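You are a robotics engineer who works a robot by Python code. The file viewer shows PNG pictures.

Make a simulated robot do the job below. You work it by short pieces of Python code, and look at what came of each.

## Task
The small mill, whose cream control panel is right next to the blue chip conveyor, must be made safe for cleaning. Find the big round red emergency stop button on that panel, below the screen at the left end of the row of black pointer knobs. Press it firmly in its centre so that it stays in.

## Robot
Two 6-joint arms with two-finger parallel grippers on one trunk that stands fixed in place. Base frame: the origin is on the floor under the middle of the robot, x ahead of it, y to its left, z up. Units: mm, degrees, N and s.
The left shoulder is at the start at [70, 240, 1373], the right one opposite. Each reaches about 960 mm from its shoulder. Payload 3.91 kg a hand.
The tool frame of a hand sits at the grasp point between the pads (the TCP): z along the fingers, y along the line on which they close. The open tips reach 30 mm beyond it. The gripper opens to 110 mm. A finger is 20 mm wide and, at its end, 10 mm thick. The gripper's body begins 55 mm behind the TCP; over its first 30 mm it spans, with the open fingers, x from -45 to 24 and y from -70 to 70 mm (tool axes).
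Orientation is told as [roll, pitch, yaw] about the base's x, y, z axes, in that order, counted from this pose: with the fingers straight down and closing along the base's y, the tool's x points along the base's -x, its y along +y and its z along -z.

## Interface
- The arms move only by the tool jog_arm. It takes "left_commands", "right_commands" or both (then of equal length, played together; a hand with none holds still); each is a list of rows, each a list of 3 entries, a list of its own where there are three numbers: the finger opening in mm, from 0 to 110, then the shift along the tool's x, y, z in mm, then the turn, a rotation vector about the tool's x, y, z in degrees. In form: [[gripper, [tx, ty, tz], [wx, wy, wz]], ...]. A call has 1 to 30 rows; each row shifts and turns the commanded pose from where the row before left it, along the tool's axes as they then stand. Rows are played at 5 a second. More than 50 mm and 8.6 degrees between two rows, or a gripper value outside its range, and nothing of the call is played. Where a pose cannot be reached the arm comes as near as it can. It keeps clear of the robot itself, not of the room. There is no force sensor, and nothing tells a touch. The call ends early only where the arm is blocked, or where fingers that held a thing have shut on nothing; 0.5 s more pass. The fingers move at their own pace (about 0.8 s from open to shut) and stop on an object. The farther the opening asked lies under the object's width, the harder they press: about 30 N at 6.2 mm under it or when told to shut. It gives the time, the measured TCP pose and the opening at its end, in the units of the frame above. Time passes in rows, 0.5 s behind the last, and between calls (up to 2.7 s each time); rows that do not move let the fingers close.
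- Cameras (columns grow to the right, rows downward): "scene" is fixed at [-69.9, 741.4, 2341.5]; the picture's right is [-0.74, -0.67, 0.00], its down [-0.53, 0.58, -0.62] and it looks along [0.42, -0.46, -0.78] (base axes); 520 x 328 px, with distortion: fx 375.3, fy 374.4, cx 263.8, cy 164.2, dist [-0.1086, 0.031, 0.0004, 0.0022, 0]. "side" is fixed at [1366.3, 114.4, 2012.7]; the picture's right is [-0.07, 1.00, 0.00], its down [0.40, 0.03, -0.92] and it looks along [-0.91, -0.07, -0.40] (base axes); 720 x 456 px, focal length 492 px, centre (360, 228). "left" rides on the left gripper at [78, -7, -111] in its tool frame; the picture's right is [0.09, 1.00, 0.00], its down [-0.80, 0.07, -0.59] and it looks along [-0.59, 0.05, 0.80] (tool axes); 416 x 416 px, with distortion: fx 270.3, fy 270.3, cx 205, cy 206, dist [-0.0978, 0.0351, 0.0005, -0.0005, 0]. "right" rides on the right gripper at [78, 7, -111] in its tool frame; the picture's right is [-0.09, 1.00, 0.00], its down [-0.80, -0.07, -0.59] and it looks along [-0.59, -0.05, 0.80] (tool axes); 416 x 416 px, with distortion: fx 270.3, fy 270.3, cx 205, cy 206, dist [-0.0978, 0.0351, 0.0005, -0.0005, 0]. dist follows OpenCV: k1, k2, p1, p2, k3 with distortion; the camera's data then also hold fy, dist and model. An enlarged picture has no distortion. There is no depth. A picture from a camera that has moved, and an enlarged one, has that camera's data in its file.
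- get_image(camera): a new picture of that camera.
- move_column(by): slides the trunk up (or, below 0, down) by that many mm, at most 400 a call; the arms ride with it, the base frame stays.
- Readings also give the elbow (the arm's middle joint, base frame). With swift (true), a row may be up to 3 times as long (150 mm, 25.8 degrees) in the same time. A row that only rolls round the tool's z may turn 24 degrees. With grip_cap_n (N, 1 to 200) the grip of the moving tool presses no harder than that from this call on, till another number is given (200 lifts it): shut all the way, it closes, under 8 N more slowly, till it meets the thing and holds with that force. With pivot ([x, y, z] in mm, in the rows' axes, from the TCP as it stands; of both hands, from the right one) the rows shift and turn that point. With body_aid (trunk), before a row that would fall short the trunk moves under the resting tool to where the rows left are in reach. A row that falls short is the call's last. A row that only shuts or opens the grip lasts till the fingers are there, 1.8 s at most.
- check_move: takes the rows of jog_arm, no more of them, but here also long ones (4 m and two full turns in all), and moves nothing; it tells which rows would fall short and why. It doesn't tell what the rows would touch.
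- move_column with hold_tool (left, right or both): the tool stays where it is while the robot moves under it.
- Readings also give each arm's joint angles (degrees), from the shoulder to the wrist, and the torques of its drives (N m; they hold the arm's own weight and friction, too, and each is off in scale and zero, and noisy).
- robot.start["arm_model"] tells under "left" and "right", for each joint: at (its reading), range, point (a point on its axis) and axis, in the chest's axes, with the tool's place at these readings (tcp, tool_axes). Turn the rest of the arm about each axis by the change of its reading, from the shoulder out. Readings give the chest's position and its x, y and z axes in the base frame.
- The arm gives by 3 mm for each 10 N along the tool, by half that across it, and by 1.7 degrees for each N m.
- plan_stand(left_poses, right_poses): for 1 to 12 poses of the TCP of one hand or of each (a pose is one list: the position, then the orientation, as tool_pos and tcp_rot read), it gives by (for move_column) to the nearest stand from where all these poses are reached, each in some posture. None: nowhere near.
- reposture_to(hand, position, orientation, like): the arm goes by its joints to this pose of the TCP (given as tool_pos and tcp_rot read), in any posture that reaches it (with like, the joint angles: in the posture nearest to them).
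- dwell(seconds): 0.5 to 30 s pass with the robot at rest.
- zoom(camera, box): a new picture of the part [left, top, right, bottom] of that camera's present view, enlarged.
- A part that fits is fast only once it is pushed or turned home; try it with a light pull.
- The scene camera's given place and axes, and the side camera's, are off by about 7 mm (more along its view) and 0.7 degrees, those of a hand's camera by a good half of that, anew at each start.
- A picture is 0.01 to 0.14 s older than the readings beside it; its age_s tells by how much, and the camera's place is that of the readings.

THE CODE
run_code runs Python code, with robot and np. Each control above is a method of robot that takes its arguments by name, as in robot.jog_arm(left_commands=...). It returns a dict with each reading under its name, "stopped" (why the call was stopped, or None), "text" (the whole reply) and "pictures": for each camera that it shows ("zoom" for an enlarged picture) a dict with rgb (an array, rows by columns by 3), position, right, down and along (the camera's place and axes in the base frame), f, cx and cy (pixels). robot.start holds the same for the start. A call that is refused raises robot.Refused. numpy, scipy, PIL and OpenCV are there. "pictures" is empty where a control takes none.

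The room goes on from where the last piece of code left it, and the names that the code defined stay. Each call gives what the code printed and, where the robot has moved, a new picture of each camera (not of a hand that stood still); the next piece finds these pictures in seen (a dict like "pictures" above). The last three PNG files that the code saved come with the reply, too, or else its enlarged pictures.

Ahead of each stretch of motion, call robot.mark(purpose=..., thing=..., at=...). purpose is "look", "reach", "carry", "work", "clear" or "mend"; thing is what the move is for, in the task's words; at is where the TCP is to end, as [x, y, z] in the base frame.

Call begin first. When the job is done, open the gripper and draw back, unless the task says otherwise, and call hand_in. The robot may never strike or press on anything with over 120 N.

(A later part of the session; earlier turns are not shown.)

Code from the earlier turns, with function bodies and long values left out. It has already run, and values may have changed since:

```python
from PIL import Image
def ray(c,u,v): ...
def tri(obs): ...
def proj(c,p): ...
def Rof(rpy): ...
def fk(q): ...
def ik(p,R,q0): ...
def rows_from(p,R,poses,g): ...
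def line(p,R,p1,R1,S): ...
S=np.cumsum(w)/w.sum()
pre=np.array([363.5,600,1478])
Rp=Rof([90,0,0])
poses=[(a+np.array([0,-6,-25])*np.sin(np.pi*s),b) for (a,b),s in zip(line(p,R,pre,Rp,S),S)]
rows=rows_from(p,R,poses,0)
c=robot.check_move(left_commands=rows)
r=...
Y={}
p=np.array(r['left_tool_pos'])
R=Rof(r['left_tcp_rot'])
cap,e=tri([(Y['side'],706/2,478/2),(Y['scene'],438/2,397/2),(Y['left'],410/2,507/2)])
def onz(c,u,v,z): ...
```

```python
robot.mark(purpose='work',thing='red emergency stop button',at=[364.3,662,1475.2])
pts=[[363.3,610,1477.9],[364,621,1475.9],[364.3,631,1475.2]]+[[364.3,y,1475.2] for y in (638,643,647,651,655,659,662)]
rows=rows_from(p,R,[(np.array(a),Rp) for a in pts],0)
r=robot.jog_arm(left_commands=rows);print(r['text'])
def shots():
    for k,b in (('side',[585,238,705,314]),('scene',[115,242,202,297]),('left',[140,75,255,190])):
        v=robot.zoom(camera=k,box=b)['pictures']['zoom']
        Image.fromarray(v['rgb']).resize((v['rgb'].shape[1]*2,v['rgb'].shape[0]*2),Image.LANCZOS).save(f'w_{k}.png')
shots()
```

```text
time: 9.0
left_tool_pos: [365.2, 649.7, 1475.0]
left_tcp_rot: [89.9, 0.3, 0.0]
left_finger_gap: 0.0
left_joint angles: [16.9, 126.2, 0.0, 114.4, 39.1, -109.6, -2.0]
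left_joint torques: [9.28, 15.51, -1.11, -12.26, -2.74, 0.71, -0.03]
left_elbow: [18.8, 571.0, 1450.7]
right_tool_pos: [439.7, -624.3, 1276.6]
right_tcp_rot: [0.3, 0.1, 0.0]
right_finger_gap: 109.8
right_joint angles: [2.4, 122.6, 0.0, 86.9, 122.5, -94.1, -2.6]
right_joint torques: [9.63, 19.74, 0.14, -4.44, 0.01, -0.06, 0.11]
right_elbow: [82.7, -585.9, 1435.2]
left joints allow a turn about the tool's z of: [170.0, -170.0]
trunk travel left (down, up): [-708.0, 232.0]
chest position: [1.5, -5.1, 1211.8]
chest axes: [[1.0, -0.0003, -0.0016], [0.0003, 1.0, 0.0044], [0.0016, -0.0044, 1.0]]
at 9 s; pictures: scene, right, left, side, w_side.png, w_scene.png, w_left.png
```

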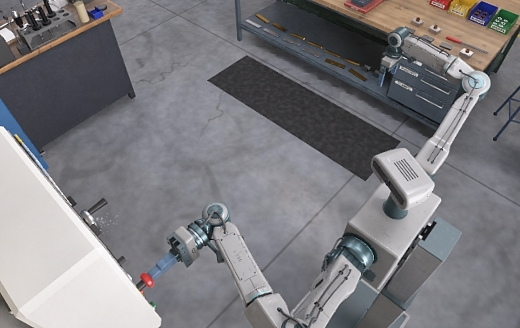

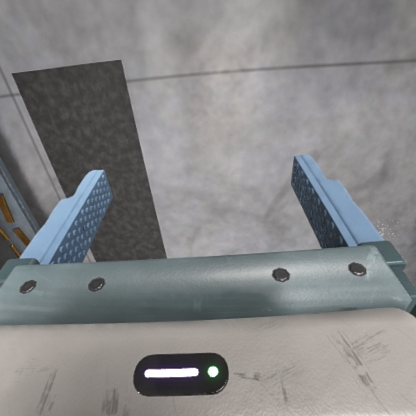

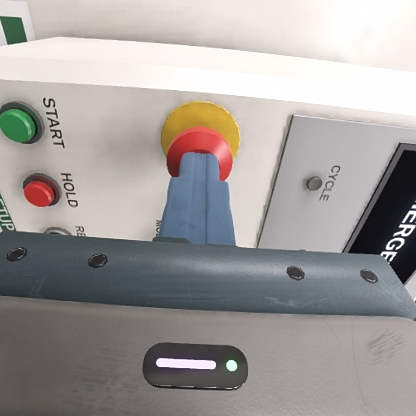

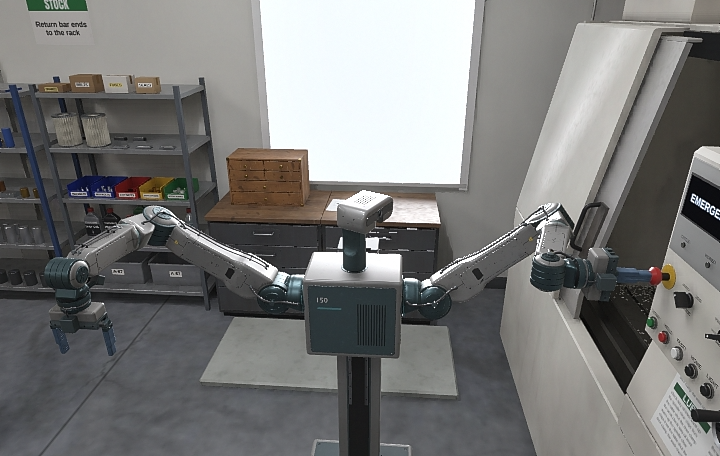

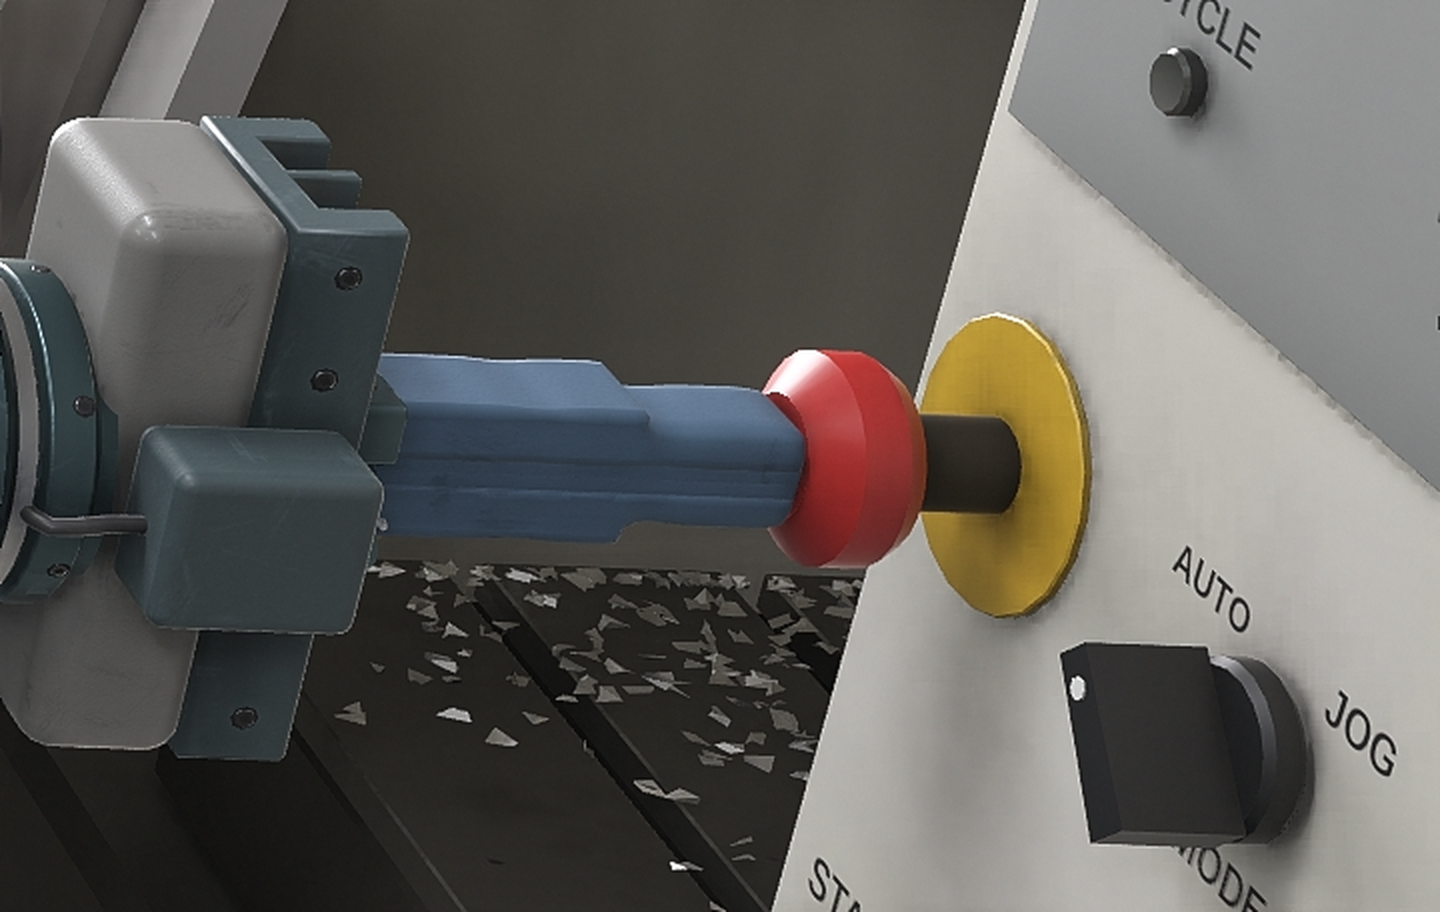

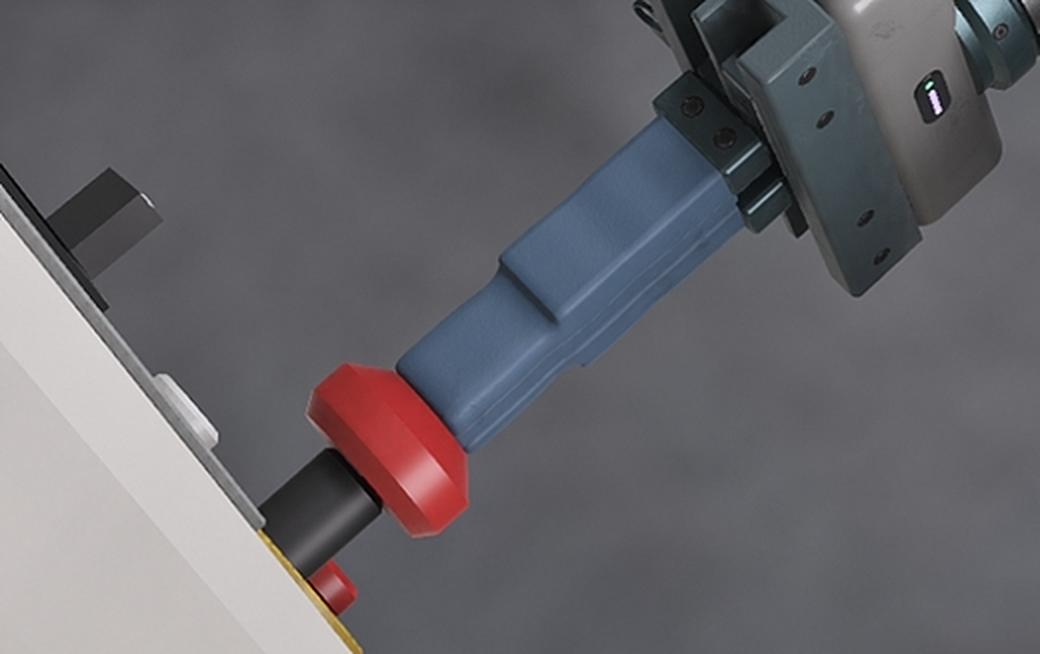

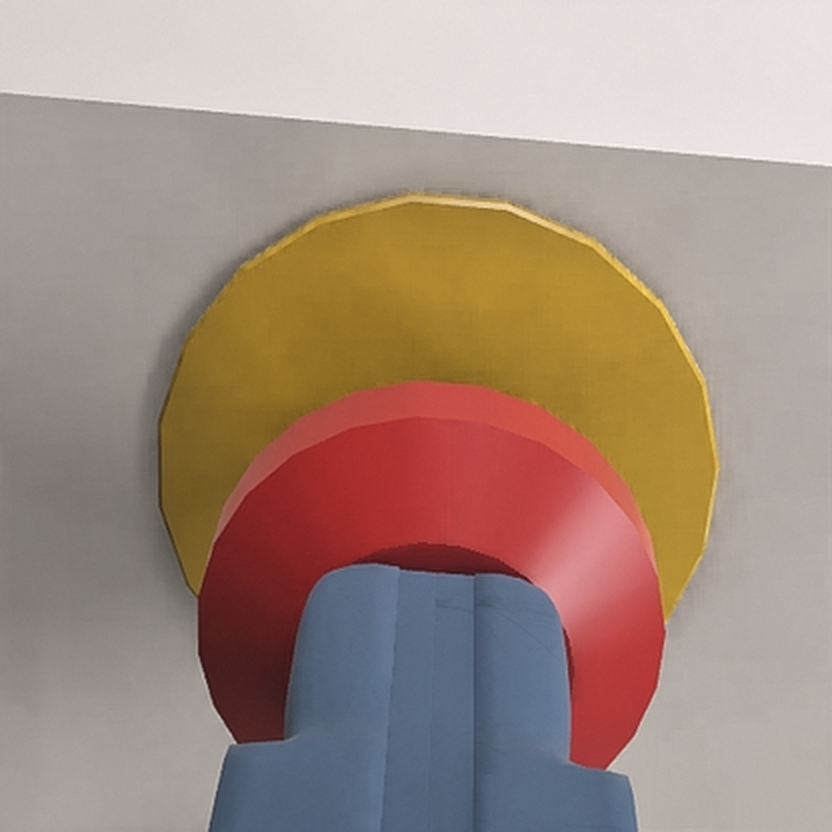

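```python
rows=[[g,[0,0,-d],[0,0,0]] for g,d in ((0,10),(0,18),(110,24),(110,24),(110,16),(110,8))]
c=robot.check_move(left_commands=rows);print(c['text'])
if 'would fall short' not in c['text']:
    robot.mark(purpose='clear',thing='red emergency stop button',at=[364.3,562,1475.2])
    r=robot.jog_arm(left_commands=rows);print(r['text'])
    shots()
```

```text
every row is in reach
time: 10.8
left_tool_pos: [366.3, 561.0, 1474.4]
left_tcp_rot: [90.0, -0.1, 0.2]
left_finger_gap: 110.0
left_joint angles: [11.1, 146.7, 0.0, 121.1, 60.7, -106.6, 15.9]
left_joint torques: [7.04, 10.75, -1.09, -7.18, -0.76, -0.26, -0.01]
left_elbow: [24.6, 465.5, 1552.4]
right_tool_pos: [439.1, -619.5, 1278.3]
right_tcp_rot: [0.0, 0.1, 0.0]
right_finger_gap: 109.8
right_joint angles: [2.4, 122.5, 0.0, 86.8, 122.3, -94.2, -2.7]
right_joint torques: [8.42, 19.38, 0.04, -4.83, -0.08, -0.09, -0.03]
right_elbow: [79.5, -585.9, 1433.9]
left joints allow a turn about the tool's z of: [180.0, -150.0]
trunk travel left (down, up): [-708.0, 232.0]
chest position: [2.5, -0.8, 1212.5]
chest axes: [[1.0, 0.0, -0.0016], [0.0, 1.0, 0.0005], [0.0016, -0.0005, 1.0]]
at 11 s; pictures: scene, right, left, side, w_side.png, w_scene.png, w_left.png
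```

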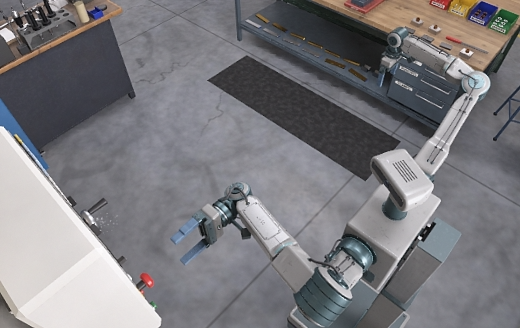

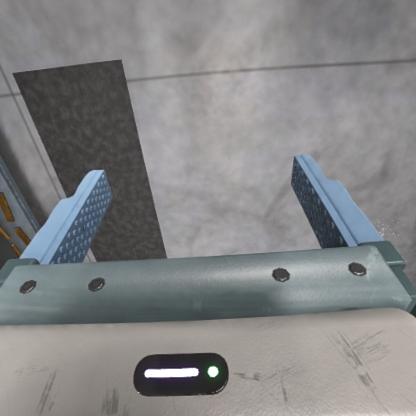

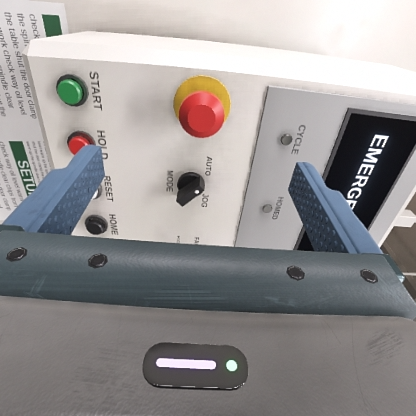

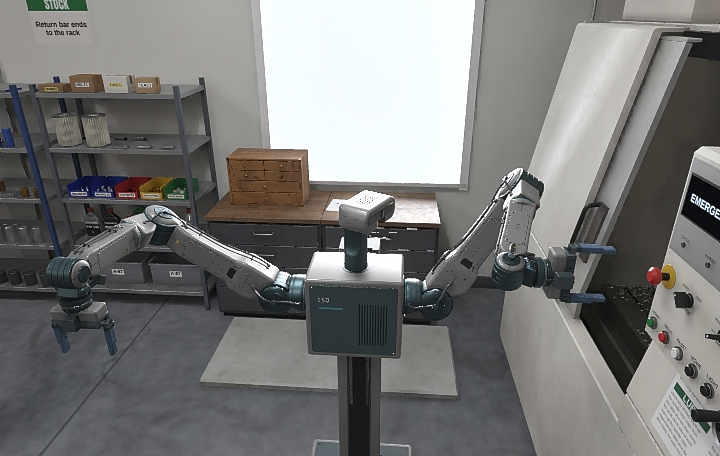

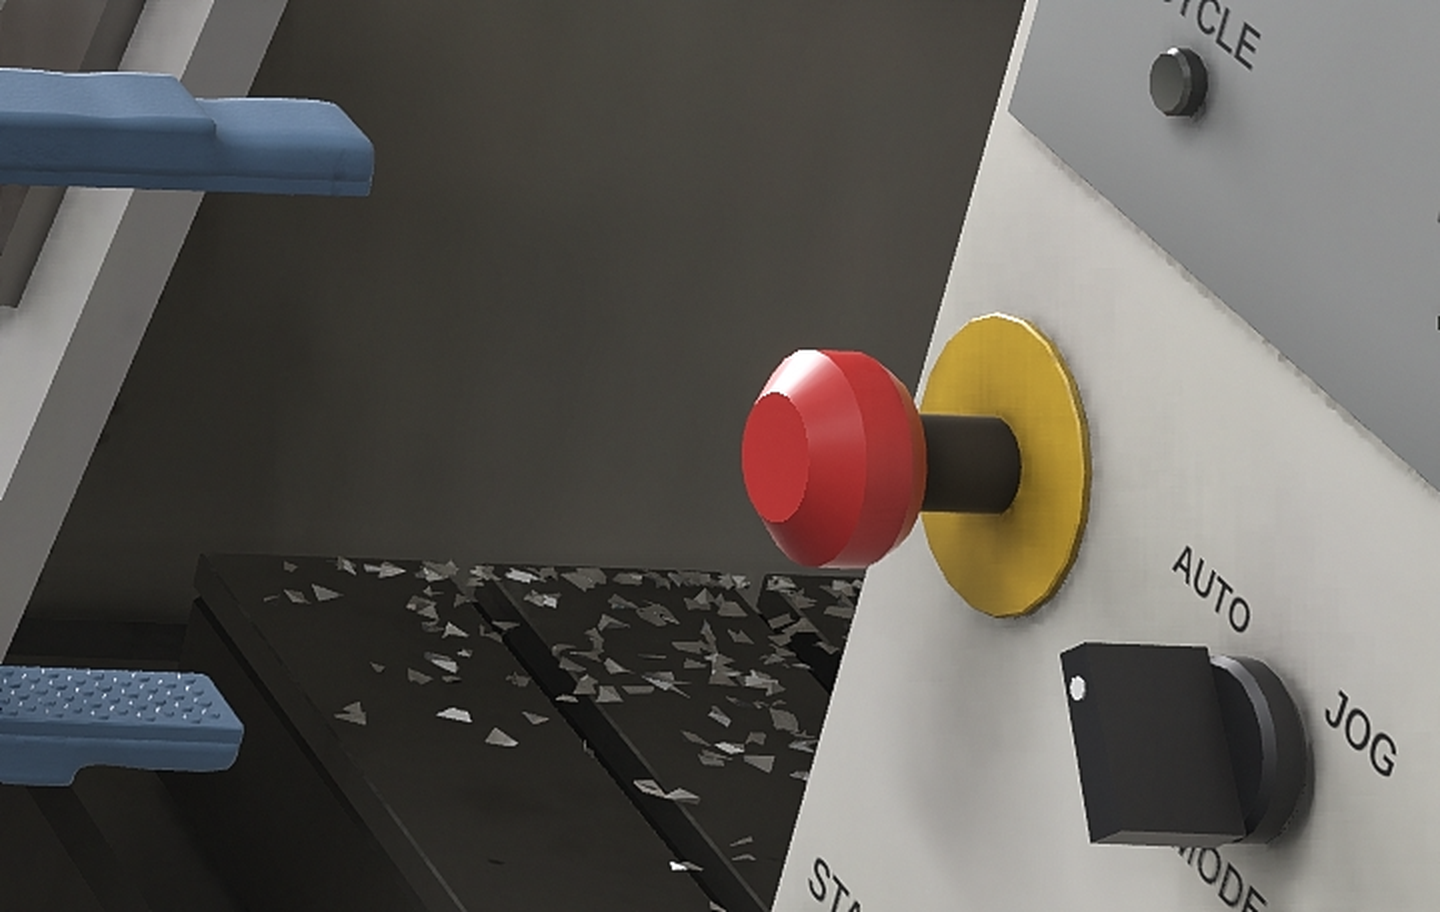

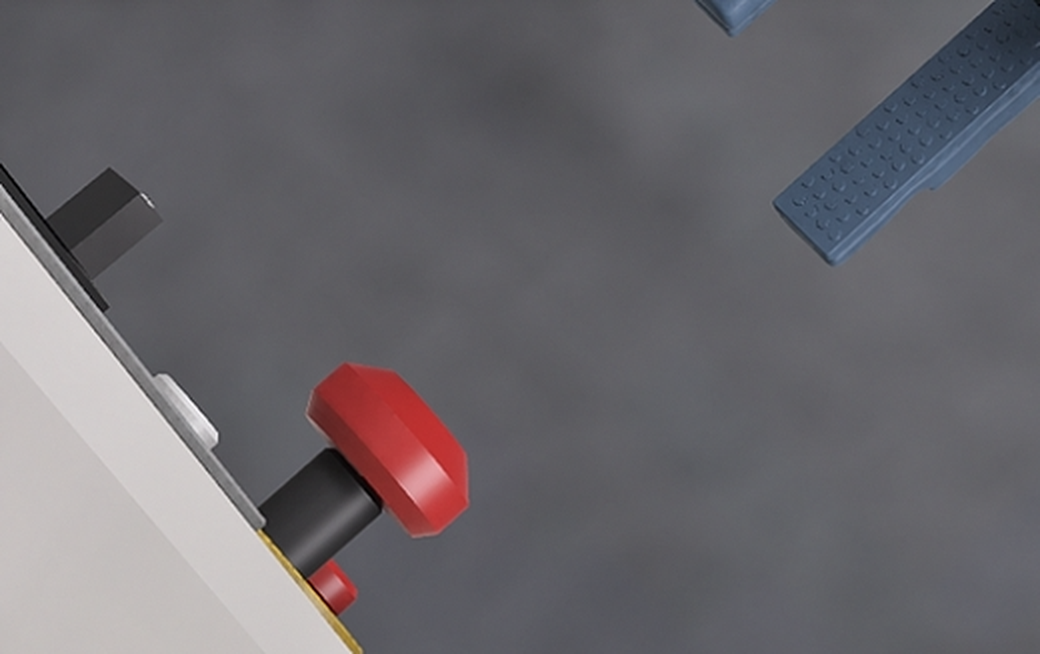

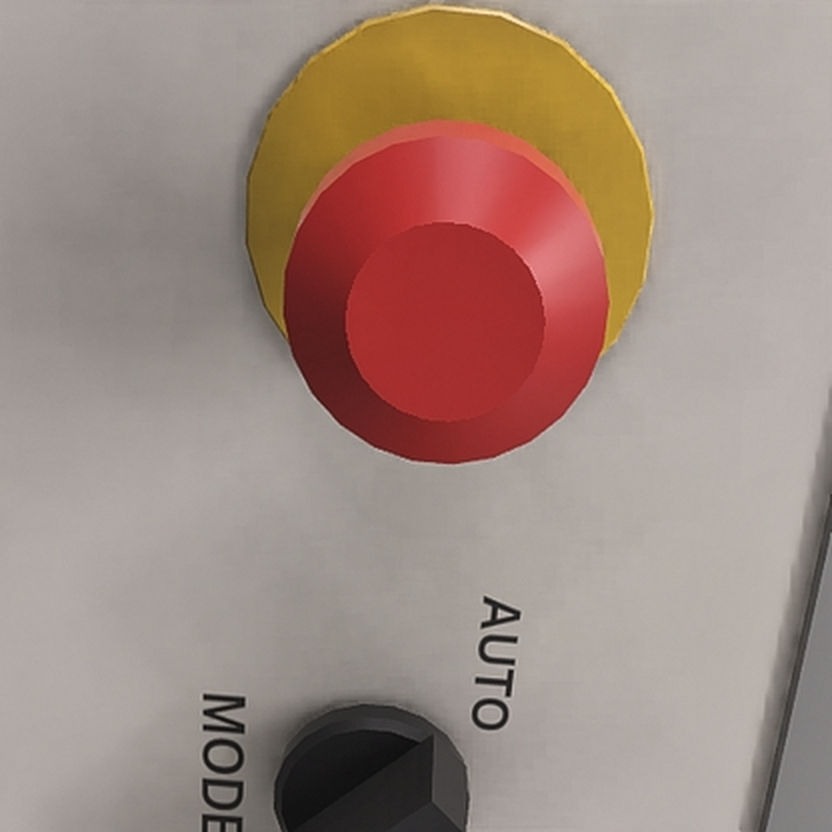

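Request:
hand_in()

```text
Handed in.
```

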